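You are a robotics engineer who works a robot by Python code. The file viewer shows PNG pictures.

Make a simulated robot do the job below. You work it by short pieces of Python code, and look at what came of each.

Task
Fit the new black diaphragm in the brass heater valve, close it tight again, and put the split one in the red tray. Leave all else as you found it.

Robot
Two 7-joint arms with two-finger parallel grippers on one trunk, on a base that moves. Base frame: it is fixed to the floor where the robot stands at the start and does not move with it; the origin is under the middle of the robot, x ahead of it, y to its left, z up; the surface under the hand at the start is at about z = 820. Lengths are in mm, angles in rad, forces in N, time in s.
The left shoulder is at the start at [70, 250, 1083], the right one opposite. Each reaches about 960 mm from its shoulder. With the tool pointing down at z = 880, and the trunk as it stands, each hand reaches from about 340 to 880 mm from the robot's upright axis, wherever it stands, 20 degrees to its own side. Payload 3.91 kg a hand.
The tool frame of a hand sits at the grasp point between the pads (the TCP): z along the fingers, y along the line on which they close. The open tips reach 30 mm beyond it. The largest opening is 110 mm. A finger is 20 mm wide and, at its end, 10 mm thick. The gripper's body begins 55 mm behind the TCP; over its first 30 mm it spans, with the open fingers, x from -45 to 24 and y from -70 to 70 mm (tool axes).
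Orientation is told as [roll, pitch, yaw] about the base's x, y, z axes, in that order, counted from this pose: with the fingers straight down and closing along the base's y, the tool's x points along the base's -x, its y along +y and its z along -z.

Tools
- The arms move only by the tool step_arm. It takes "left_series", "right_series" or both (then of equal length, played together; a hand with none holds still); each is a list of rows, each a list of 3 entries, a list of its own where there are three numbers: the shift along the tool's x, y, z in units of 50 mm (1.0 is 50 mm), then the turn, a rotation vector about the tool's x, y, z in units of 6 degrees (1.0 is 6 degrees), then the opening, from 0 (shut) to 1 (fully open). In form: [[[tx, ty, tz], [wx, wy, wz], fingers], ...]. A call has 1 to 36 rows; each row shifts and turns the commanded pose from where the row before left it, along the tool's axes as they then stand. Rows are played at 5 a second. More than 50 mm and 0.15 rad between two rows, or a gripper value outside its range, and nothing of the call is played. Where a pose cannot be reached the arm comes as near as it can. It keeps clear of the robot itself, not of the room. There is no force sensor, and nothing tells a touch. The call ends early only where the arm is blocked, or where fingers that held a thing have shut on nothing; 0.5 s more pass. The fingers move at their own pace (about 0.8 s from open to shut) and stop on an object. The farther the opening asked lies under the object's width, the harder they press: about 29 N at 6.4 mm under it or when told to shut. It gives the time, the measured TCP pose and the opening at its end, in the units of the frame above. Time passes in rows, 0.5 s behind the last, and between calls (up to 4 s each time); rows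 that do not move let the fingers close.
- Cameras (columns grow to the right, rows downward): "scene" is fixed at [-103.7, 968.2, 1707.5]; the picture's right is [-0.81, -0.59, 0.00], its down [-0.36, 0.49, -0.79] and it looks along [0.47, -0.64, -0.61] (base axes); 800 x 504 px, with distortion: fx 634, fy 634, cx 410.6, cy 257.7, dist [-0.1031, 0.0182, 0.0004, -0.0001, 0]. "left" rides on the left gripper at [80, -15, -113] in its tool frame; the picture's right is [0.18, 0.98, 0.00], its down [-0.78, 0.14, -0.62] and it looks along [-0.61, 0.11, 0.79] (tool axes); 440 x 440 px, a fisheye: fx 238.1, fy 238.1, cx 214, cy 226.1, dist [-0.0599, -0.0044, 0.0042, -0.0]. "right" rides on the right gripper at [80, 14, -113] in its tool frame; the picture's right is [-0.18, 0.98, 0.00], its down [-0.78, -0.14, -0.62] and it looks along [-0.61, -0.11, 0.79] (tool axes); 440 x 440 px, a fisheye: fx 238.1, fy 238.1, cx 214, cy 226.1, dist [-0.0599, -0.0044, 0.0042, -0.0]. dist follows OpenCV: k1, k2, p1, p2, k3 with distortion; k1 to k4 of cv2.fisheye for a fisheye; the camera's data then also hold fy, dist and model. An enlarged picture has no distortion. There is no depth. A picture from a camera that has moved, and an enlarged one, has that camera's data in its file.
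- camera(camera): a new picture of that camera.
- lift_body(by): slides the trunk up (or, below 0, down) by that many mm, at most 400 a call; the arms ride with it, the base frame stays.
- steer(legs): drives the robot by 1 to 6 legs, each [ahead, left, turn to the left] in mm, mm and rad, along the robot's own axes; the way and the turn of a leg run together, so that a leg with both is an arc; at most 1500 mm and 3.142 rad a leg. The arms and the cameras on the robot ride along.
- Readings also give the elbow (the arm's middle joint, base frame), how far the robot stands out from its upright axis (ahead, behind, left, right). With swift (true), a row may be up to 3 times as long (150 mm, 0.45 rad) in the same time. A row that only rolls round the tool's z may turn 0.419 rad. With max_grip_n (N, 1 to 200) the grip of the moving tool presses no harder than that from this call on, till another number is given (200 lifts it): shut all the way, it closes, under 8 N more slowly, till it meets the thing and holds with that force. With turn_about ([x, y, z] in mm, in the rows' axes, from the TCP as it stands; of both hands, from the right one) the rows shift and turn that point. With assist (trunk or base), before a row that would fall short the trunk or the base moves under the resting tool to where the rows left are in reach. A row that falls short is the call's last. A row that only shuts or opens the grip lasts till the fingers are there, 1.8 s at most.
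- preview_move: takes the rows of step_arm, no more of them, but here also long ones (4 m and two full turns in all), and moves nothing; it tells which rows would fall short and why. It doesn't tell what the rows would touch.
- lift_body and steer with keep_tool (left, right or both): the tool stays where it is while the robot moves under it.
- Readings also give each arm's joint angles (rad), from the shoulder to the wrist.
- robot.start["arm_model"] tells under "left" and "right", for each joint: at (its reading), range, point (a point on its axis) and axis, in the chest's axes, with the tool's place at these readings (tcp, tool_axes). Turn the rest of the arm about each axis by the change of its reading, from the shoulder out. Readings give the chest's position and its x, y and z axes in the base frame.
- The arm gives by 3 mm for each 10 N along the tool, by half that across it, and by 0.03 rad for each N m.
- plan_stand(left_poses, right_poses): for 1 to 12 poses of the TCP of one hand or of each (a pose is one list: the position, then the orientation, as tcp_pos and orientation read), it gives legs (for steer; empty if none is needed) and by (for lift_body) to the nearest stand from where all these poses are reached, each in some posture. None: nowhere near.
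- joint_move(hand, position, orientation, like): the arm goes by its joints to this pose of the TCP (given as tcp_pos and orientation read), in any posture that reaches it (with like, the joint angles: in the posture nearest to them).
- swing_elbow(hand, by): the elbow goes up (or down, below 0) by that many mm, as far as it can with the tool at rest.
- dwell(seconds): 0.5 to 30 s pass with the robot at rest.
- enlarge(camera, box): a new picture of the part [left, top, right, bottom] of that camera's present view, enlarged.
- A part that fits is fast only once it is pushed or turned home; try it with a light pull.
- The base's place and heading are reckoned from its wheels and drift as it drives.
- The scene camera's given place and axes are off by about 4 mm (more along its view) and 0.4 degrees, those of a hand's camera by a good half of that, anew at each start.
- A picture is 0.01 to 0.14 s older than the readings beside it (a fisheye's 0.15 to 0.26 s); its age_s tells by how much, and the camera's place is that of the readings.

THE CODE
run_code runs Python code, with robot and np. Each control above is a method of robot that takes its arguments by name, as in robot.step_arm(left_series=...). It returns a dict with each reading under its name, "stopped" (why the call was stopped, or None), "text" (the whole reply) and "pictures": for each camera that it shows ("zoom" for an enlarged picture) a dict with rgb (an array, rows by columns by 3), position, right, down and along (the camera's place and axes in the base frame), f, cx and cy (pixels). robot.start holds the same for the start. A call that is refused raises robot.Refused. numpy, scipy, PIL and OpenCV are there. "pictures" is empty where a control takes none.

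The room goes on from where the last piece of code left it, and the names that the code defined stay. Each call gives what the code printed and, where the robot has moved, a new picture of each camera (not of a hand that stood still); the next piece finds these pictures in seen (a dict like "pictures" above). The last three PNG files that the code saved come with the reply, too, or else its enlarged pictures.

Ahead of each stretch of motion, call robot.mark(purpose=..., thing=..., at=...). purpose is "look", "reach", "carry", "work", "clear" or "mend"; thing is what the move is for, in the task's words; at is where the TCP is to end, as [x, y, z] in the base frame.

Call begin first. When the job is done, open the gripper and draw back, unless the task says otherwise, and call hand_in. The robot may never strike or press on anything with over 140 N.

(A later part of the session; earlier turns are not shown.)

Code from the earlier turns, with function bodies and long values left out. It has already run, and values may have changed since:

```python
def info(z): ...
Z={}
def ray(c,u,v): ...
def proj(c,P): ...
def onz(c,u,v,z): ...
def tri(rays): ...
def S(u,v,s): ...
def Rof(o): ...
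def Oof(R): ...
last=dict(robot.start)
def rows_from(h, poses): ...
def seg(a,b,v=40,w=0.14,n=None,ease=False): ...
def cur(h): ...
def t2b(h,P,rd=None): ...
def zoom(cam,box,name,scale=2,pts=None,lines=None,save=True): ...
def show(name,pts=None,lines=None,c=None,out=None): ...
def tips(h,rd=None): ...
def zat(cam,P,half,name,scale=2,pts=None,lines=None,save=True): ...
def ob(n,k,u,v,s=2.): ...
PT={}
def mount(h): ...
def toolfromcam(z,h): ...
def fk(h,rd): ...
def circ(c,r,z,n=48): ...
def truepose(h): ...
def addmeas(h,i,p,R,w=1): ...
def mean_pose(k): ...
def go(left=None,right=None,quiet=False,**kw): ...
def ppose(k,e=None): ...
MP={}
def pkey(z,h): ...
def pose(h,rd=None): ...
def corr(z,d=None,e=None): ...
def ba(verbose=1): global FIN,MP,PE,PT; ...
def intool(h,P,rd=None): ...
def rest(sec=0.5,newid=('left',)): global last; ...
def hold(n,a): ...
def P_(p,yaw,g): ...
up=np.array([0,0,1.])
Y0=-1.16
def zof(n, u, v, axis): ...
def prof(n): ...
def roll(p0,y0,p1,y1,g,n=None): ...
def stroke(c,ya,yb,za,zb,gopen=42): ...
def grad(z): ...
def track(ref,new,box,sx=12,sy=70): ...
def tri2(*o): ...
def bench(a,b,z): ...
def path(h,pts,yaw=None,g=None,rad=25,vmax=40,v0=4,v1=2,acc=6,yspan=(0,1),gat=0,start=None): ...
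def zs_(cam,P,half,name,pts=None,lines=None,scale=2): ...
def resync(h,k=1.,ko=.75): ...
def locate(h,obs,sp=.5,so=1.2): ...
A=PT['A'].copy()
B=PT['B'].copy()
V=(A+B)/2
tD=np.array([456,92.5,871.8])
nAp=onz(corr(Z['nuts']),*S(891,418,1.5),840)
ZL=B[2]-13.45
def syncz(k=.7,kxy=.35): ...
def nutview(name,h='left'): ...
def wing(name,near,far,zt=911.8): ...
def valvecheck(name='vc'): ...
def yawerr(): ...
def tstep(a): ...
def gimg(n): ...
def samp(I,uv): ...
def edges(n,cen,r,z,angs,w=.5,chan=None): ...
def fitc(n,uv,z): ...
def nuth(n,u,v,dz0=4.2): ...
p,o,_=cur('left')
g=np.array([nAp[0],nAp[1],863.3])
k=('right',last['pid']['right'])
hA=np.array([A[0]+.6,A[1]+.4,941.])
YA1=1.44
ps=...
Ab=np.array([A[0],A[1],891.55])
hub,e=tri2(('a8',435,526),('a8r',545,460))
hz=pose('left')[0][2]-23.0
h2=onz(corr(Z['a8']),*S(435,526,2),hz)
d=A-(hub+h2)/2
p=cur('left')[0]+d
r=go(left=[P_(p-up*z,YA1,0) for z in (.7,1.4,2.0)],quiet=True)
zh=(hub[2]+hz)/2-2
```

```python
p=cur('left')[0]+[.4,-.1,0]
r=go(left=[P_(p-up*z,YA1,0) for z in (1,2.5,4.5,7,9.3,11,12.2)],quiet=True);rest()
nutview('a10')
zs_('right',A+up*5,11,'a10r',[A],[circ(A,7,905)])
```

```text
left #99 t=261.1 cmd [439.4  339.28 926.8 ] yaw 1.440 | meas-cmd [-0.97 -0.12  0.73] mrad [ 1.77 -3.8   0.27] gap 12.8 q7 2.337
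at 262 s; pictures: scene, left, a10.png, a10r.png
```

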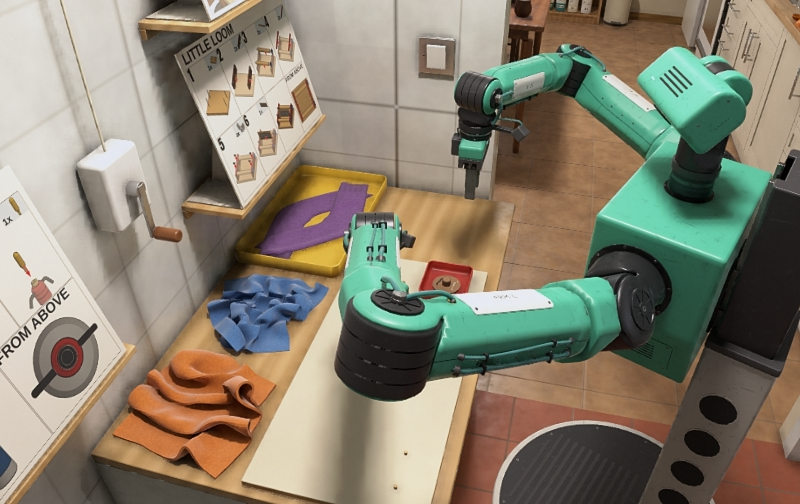

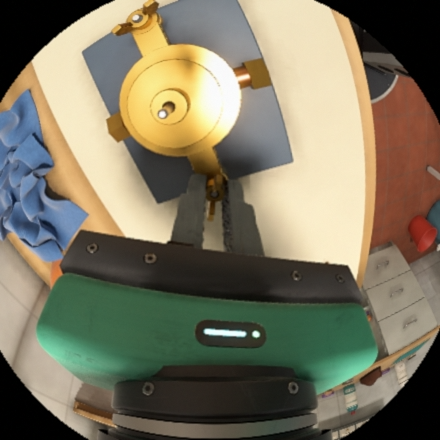

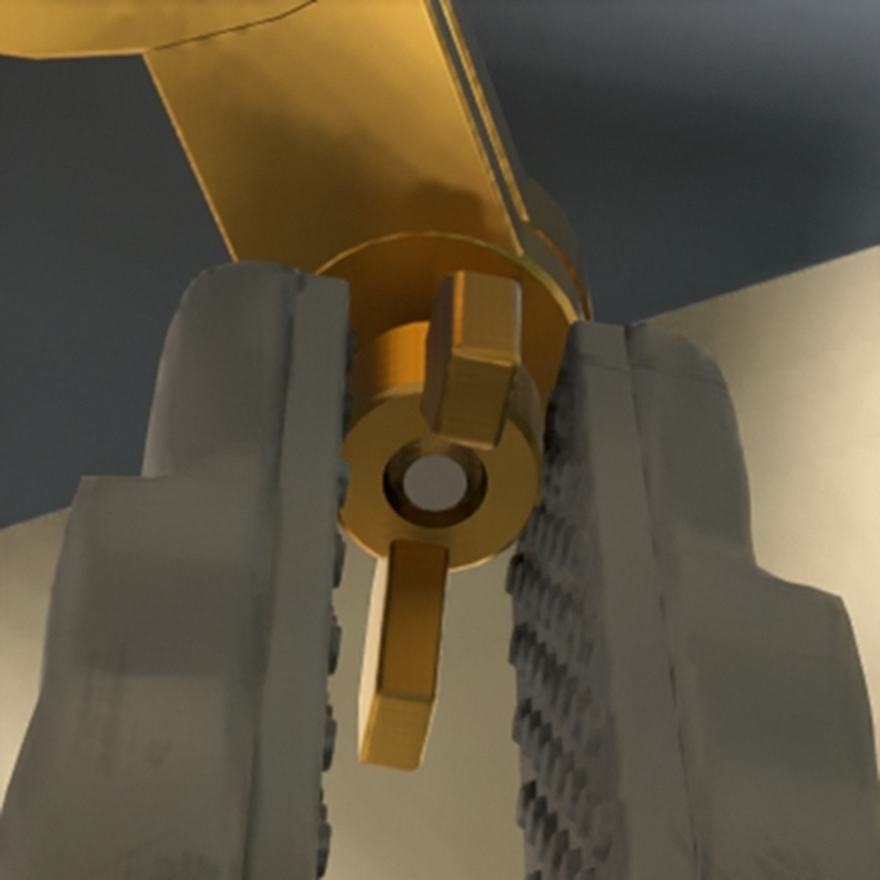

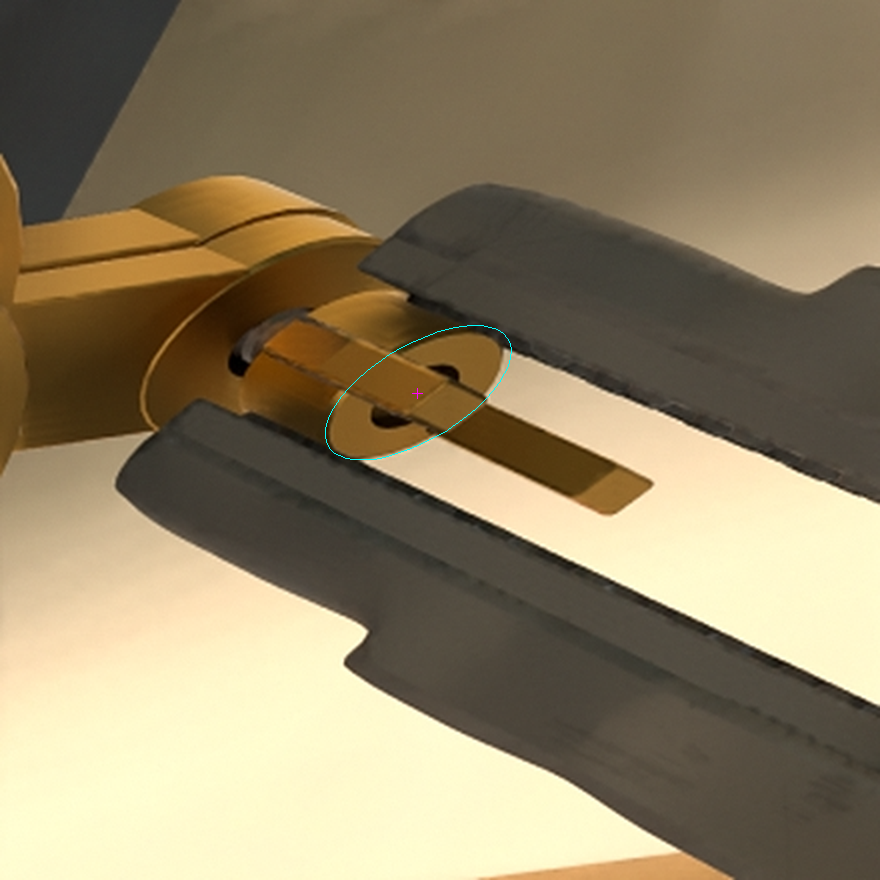

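```python
robot.mark(purpose='work',thing='near wing nut of the heater valve',at=[A[0],A[1],923])
cA=cur('left')[0]+[.15,-.1,0];YA0=-3.2;YA2=YA0+np.pi
ps=roll(cur('left')[0],YA1,cA-up*.75,YA0,0,n=14)
print(robot.preview_move(left_series=rows_from('left',ps))['text'])
r=go(left=ps,quiet=False);hAn=4.05-(YA1-YA0)/2/np.pi
c=np.array([cA[0],cA[1],ZL+32.6+hAn])
r=go(left=stroke(c,YA2,YA0,0,-.5),quiet=True);hAn-=.5;rest();print(hAn)
nutview('a11')
zs_('right',A+up*5,11,'a11r',[A])
```

```text
every row is in reach
left #101 t=264.8 cmd [439.55 339.18 926.05] yaw -3.200 | meas-cmd [-1.57 -0.63  0.13] mrad [ 2.36  1.46 -0.28] gap 12.8 q7 -2.278
     q [-0.829, 1.951, 0.829, 2.227, 1.751, -1.391, -2.278] elbow [199.0, 617.6, 1184.4]
left #102 t=270.5 cmd [439.55 339.18 926.96] yaw -3.200 | meas-cmd [-0.88 -0.14 -0.43] mrad [0.97 3.15 4.68] gap 12.8 q7 -2.271
2.8115210640536055
at 271 s; pictures: scene, left, a11.png, a11r.png
```

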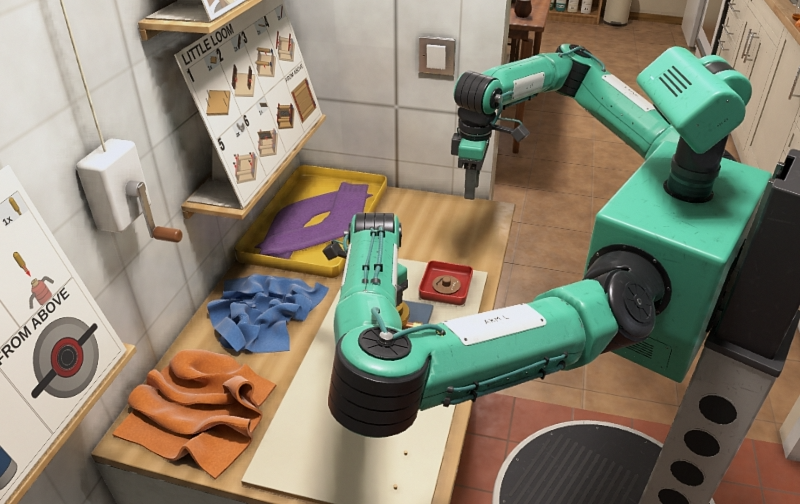

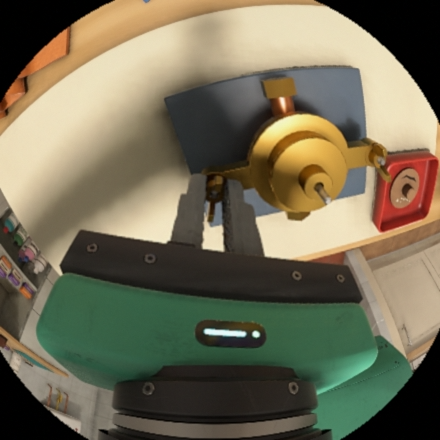

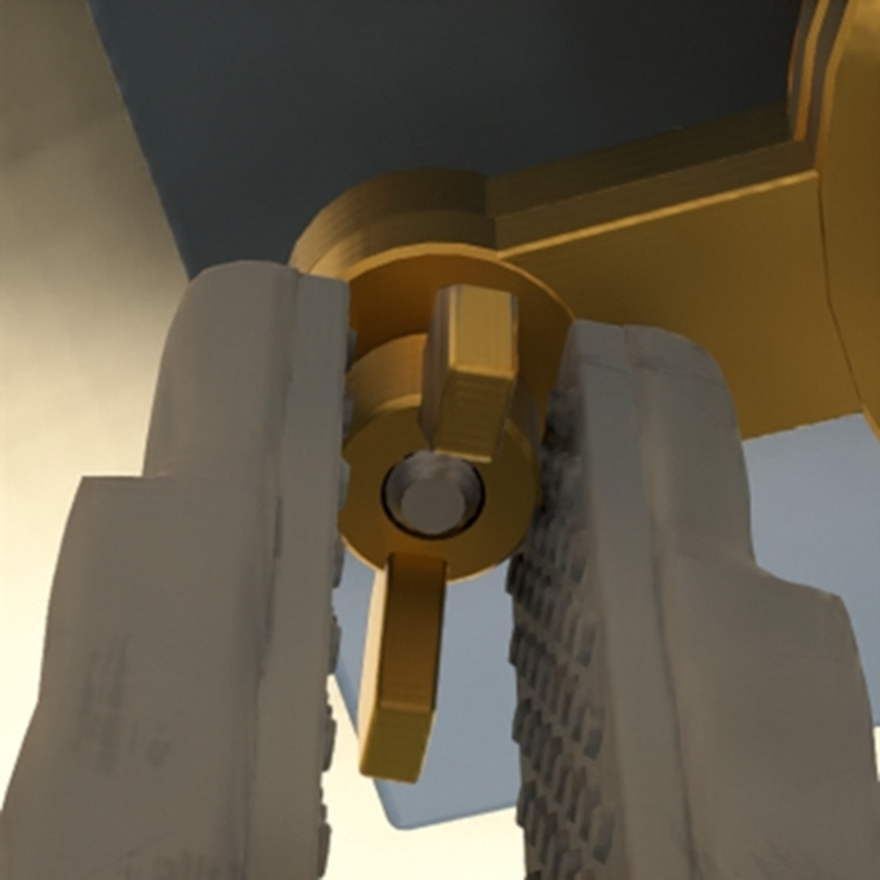

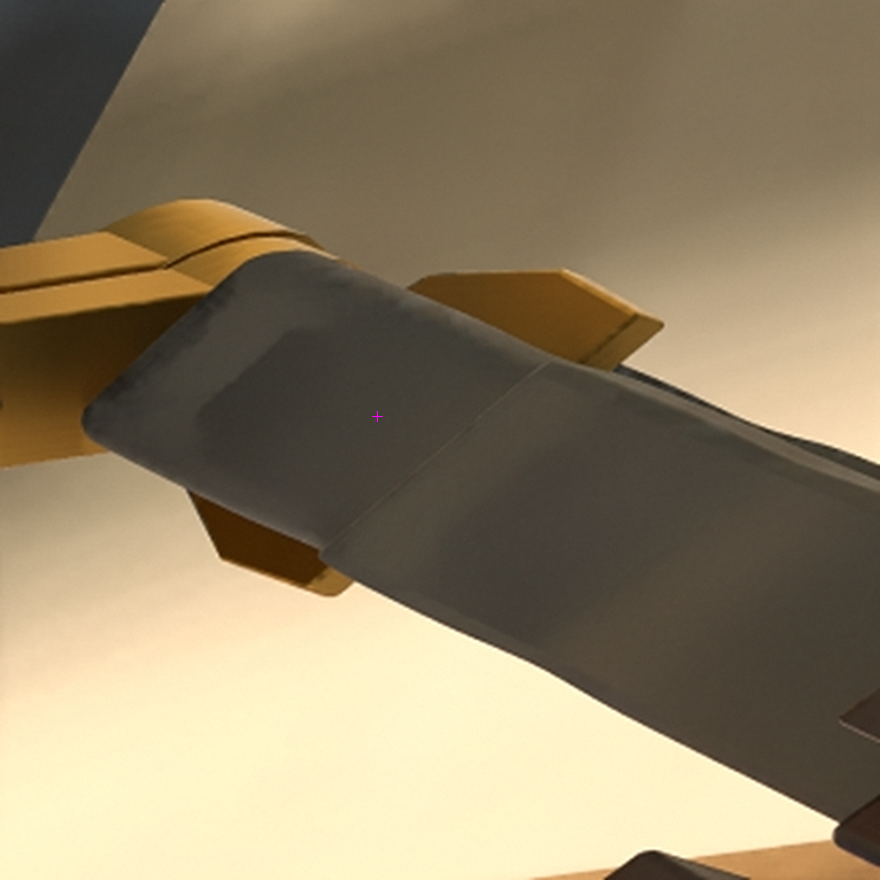

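```python
print(nuth('a11',433,505,1.3))
for i in range(5):
    syncz(k=.5,kxy=0)
    c=np.array([cA[0],cA[1],ZL+32+hAn])
    r=go(left=stroke(c,YA2,YA0,0,-.5),quiet=True);hAn-=.5
    if r['stopped'] or not 12.3<r['left_finger_gap']<14: break
rest();print(hAn)
nutview('a12')
```

```text
{'dz': np.float64(1.41), 'side': 0.01, 'r1': np.float64(2.03), 'r2': np.float64(3.35), 'e': (np.float64(0.028), np.float64(0.017))}
left #104 t=276.4 cmd [439.55 339.18 925.86] yaw -3.200 | meas-cmd [-0.85  0.73 -0.6 ] mrad [-0.4  -1.34  4.84] gap 12.8 q7 -2.272
left #105 t=281.7 cmd [439.55 339.18 925.36] yaw -3.200 | meas-cmd [-0.31 -0.11 -0.17] mrad [0.86 4.34 1.68] gap 12.8 q7 -2.276
left #106 t=286.9 cmd [439.55 339.18 924.86] yaw -3.200 | meas-cmd [-0.66 -1.26 -0.45] mrad [ 0.06 -0.87  1.94] gap 12.8 q7 -2.274
left #107 t=292.4 cmd [439.55 339.18 924.36] yaw -3.200 | meas-cmd [-0.2   0.07 -1.93] mrad [ 3.06  1.53 -1.67] gap 12.8 q7 -2.276
left #108 t=297.6 cmd [439.55 339.18 923.86] yaw -3.200 | meas-cmd [-1.18 -0.61  0.31] mrad [ 2.73 -1.21  0.77] gap 12.8 q7 -2.272
0.31152106405360547
at 298 s; pictures: scene, a12.png
```

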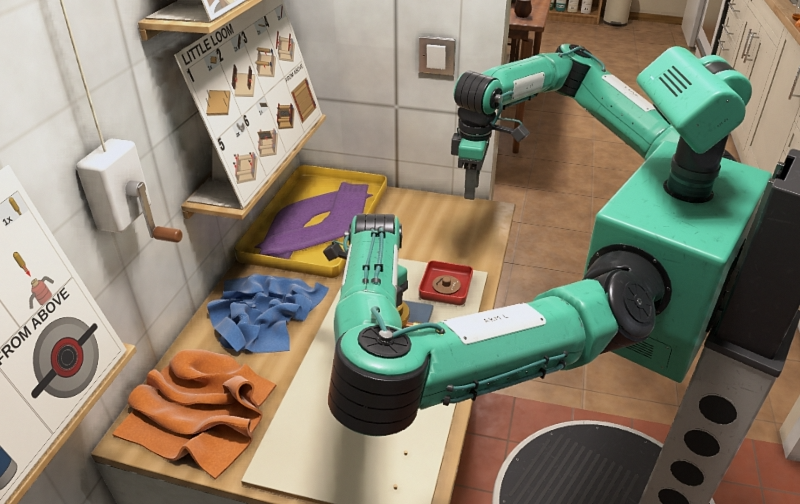

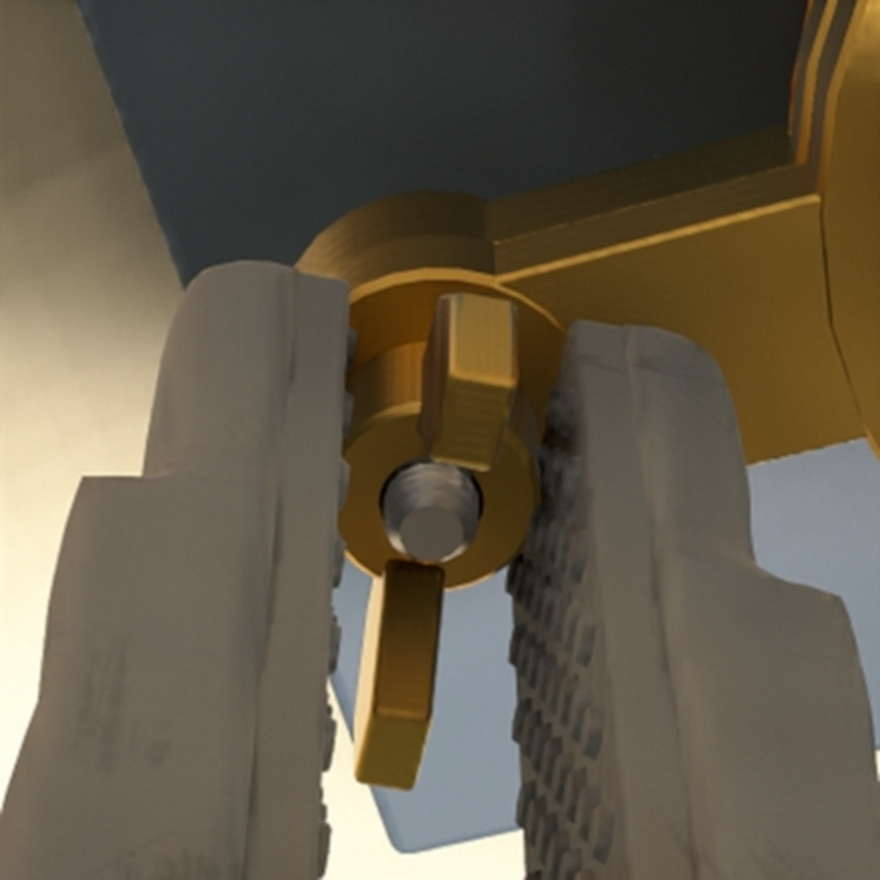

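```python
m=nuth('a12',431,534,3.8);print(m)
dz=float(np.clip(m['dz'],3.72,3.92));a=(4.04-dz)*2*np.pi+.38;print(a)
syncz(k=.5,kxy=0)
c=np.array([cA[0],cA[1],ZL+32.2+.25]);p,o,_=cur('left')
ps=[P_(p,o[2],42)]+roll(p,o[2],c,YA2,42)+[P_(c,YA2,0)]+seg(P_(c,YA2,0),P_(c-up*.25,YA2-a,0),n=9,ease=True)
r=go(left=ps,quiet=True);rest();print(yawerr())
nutview('a13')
```

```text
{'dz': np.float64(3.7), 'side': -0.01, 'r1': np.float64(2.0), 'r2': np.float64(3.37), 'e': (np.float64(0.011), np.float64(0.027))}
2.3906192982974663
left #110 t=303.5 cmd [439.55 339.18 923.75] yaw -2.449 | meas-cmd [-0.59  0.33 -0.96] mrad [-3.78 -1.53  8.86] gap 12.4 q7 -1.518
6.71511704152074
at 304 s; pictures: scene, left, a13.png
```

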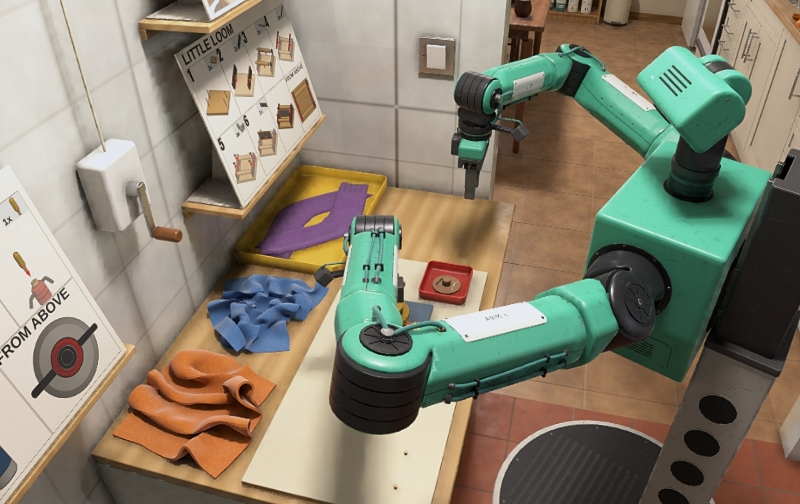

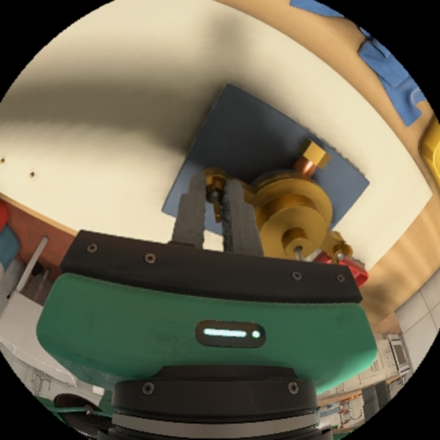

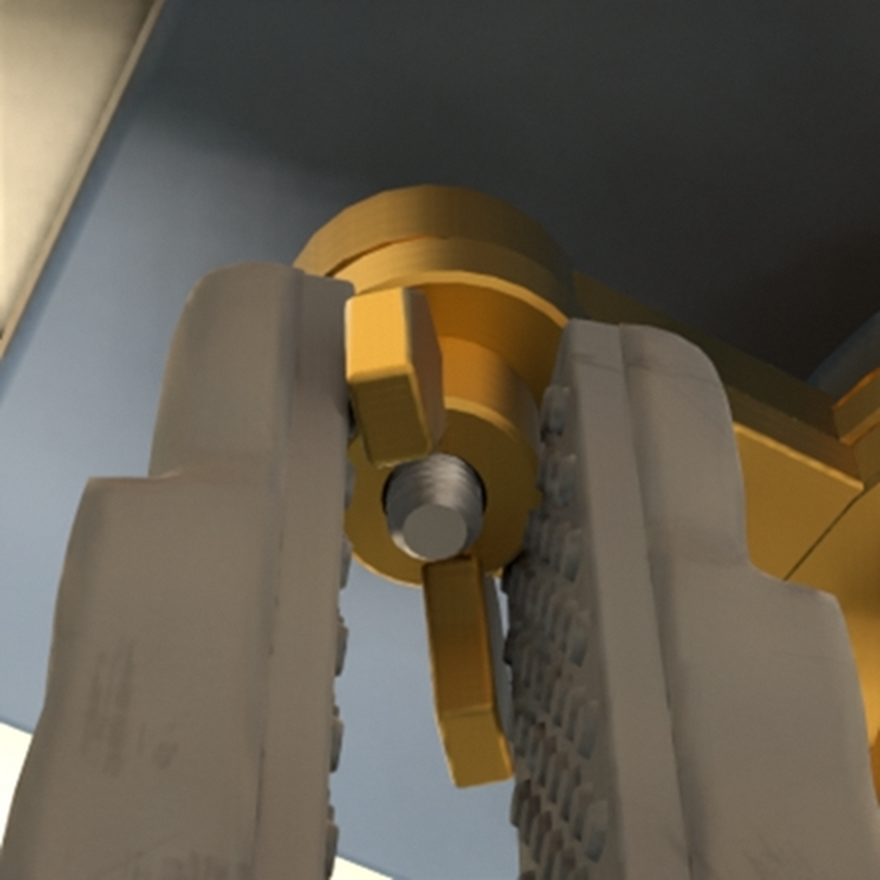

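```python
print(nuth('a13',435,531),wing('a13',(380,373),(484,783)))
p,o,_=cur('left')
r=go(left=[P_(p,o[2]-.52*s,0) for s in (.25,.55,.82,1)],quiet=True);rest();print(yawerr())
nutview('a14');print(nuth('a14',435,532))
```

```text
{'dz': np.float64(4.02), 'side': -0.0, 'r1': np.float64(2.01), 'r2': np.float64(3.37), 'e': (np.float64(0.018), np.float64(0.031))} -2.046206175635392
left #112 t=305.1 cmd [439.55 339.18 923.75] yaw -2.969 | meas-cmd [-0.77  0.58 -1.05] mrad [-5.8   1.41 21.44] gap 12.3 q7 -2.03
18.00832207334301
{'dz': np.float64(4.1), 'side': -0.0, 'r1': np.float64(2.01), 'r2': np.float64(3.37), 'e': (np.float64(0.023), np.float64(0.046))}
at 306 s; pictures: scene, left, a14.png
```

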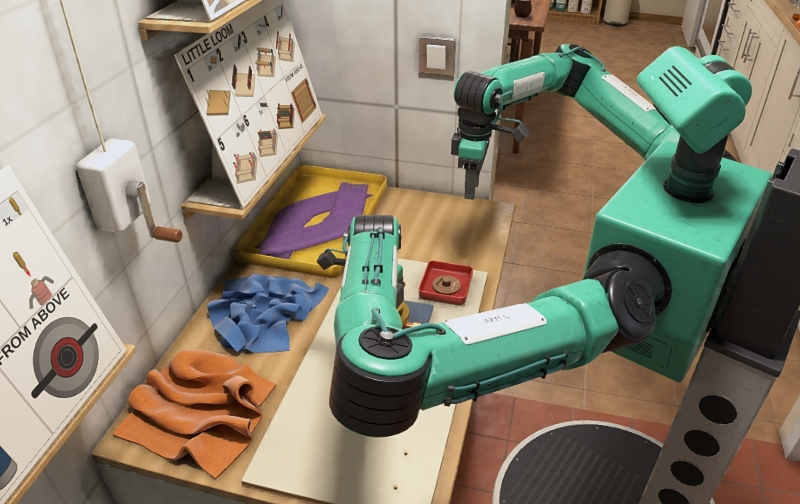

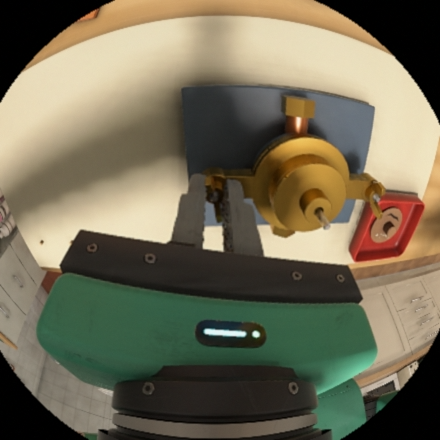

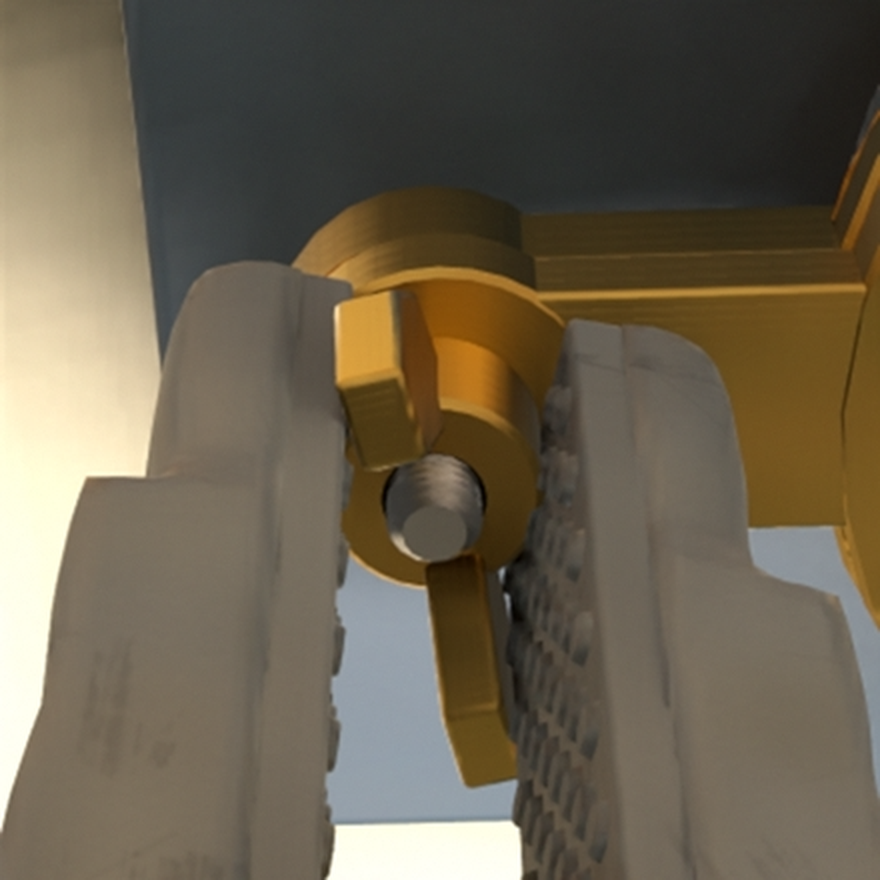

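```python
p,o,_=cur('left')
robot.mark(purpose='clear',thing='near wing nut of the heater valve',at=[400,575,1030])
st=P_(p,o[2]+.03,42)
ps=[st]+path('left',[[p[0],p[1],1000],[400,575,1030]],yaw=-1.6,g=110,rad=35,acc=7,v0=5,v1=6,yspan=(.15,1),gat=.25,start=st)
r=go(left=ps);rest(1.0)
zs_('scene',V,36,'f1')
zs_('right',V,36,'f2')
zs_('scene',tD-up*35,36,'f3')
```

```text
left #114 t=309.2 cmd [ 400.  575. 1030.] yaw -1.600 | meas-cmd [-2.21 -1.02  0.84] mrad [-2.95  1.99  1.29] gap 109.9 q7 -1.304
     q [-0.539, 1.484, 0.99, 1.909, 1.651, -2.018, -1.304] elbow [70.4, 650.8, 1059.7]
at 310 s; pictures: scene, left, f1.png, f2.png, f3.png
```

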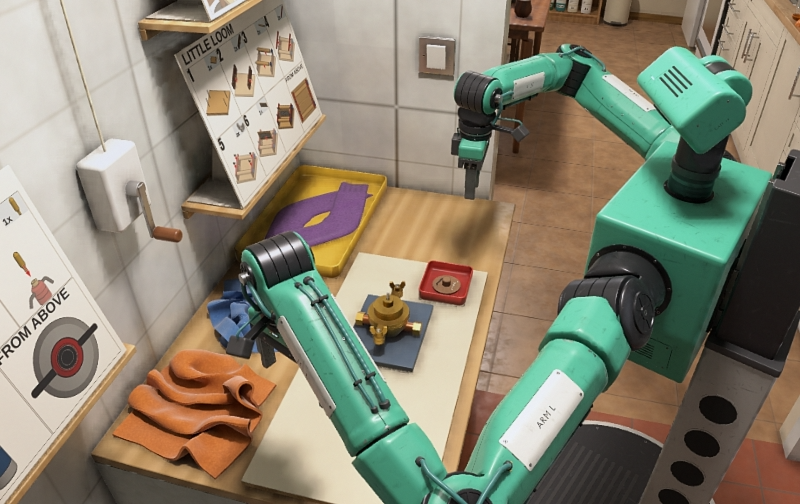

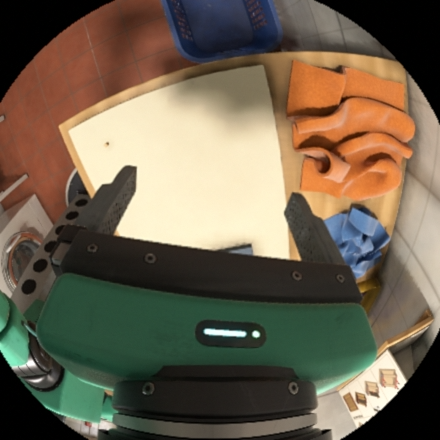

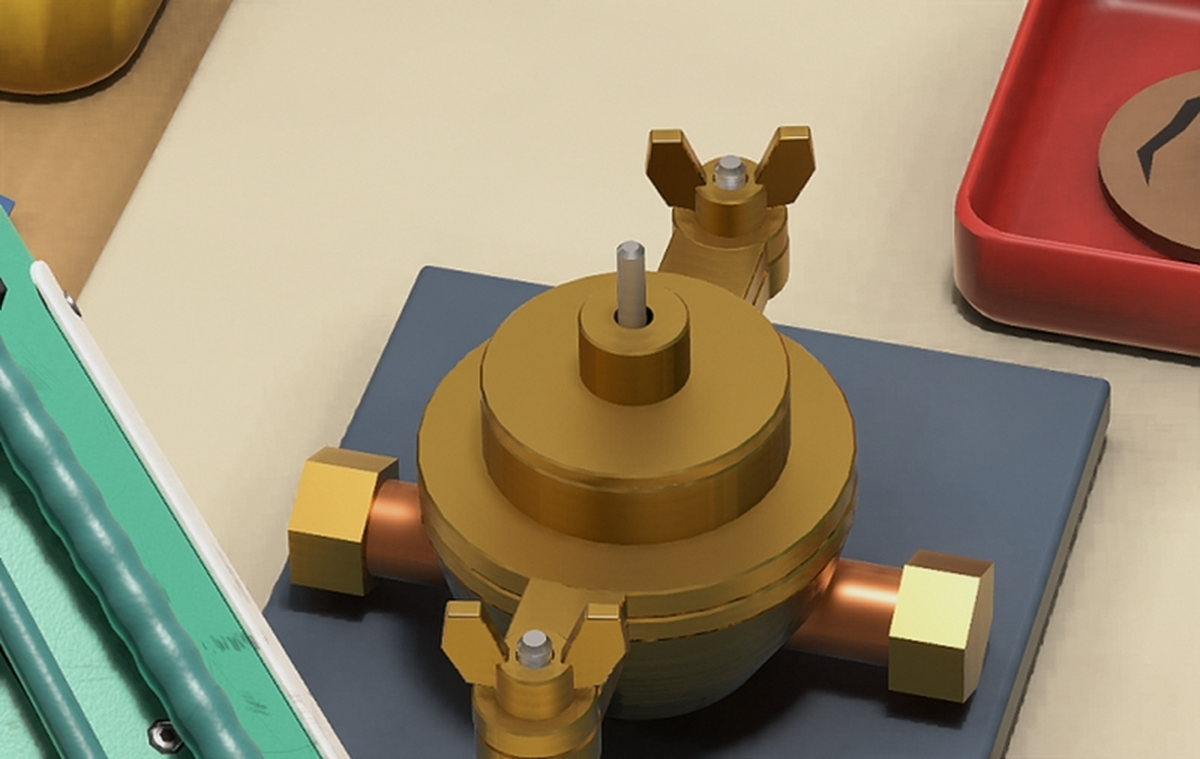

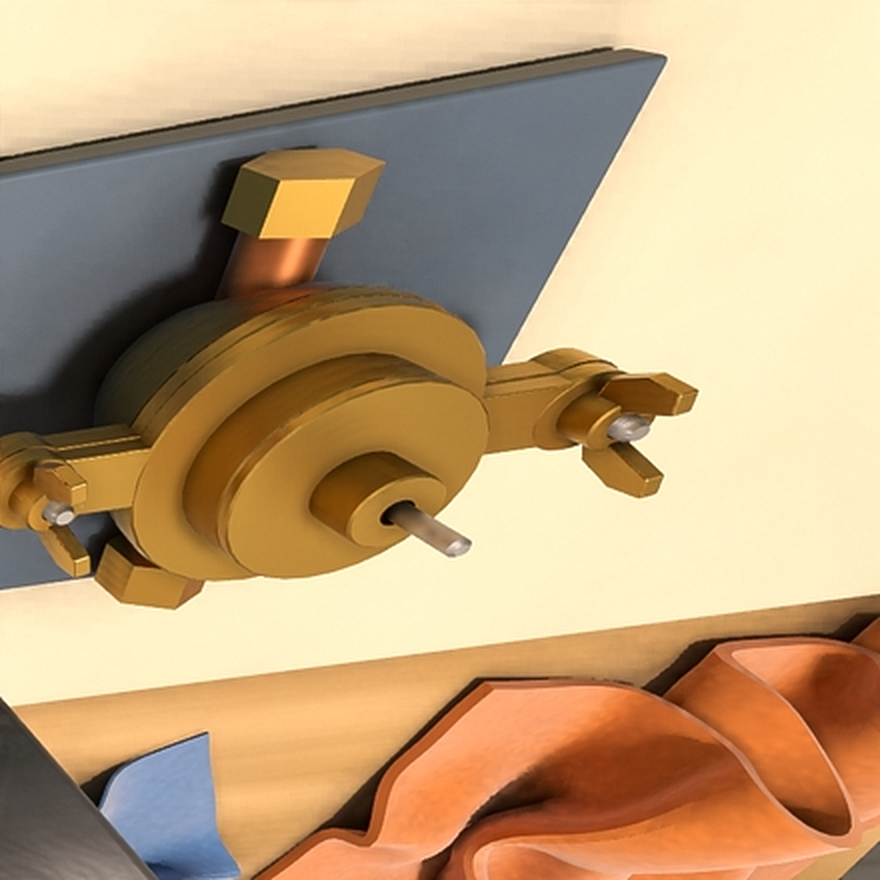

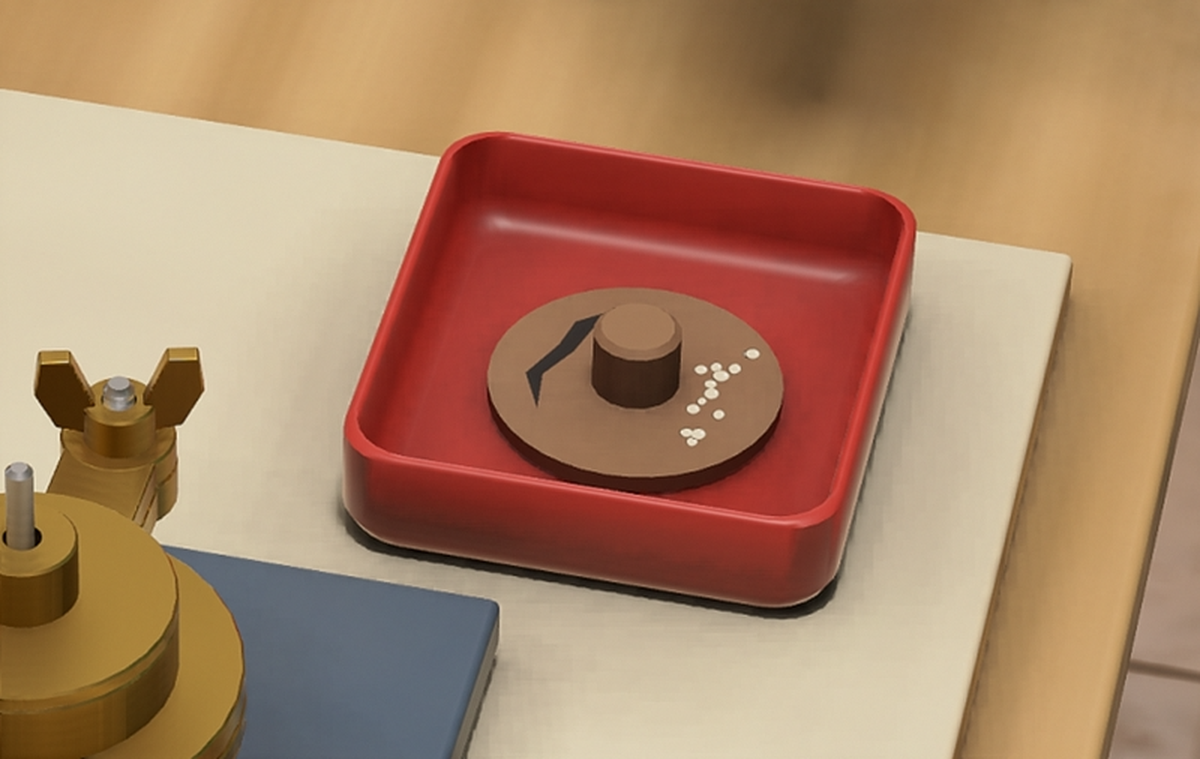

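Request:
hand_in()

```text
Handed in.
```

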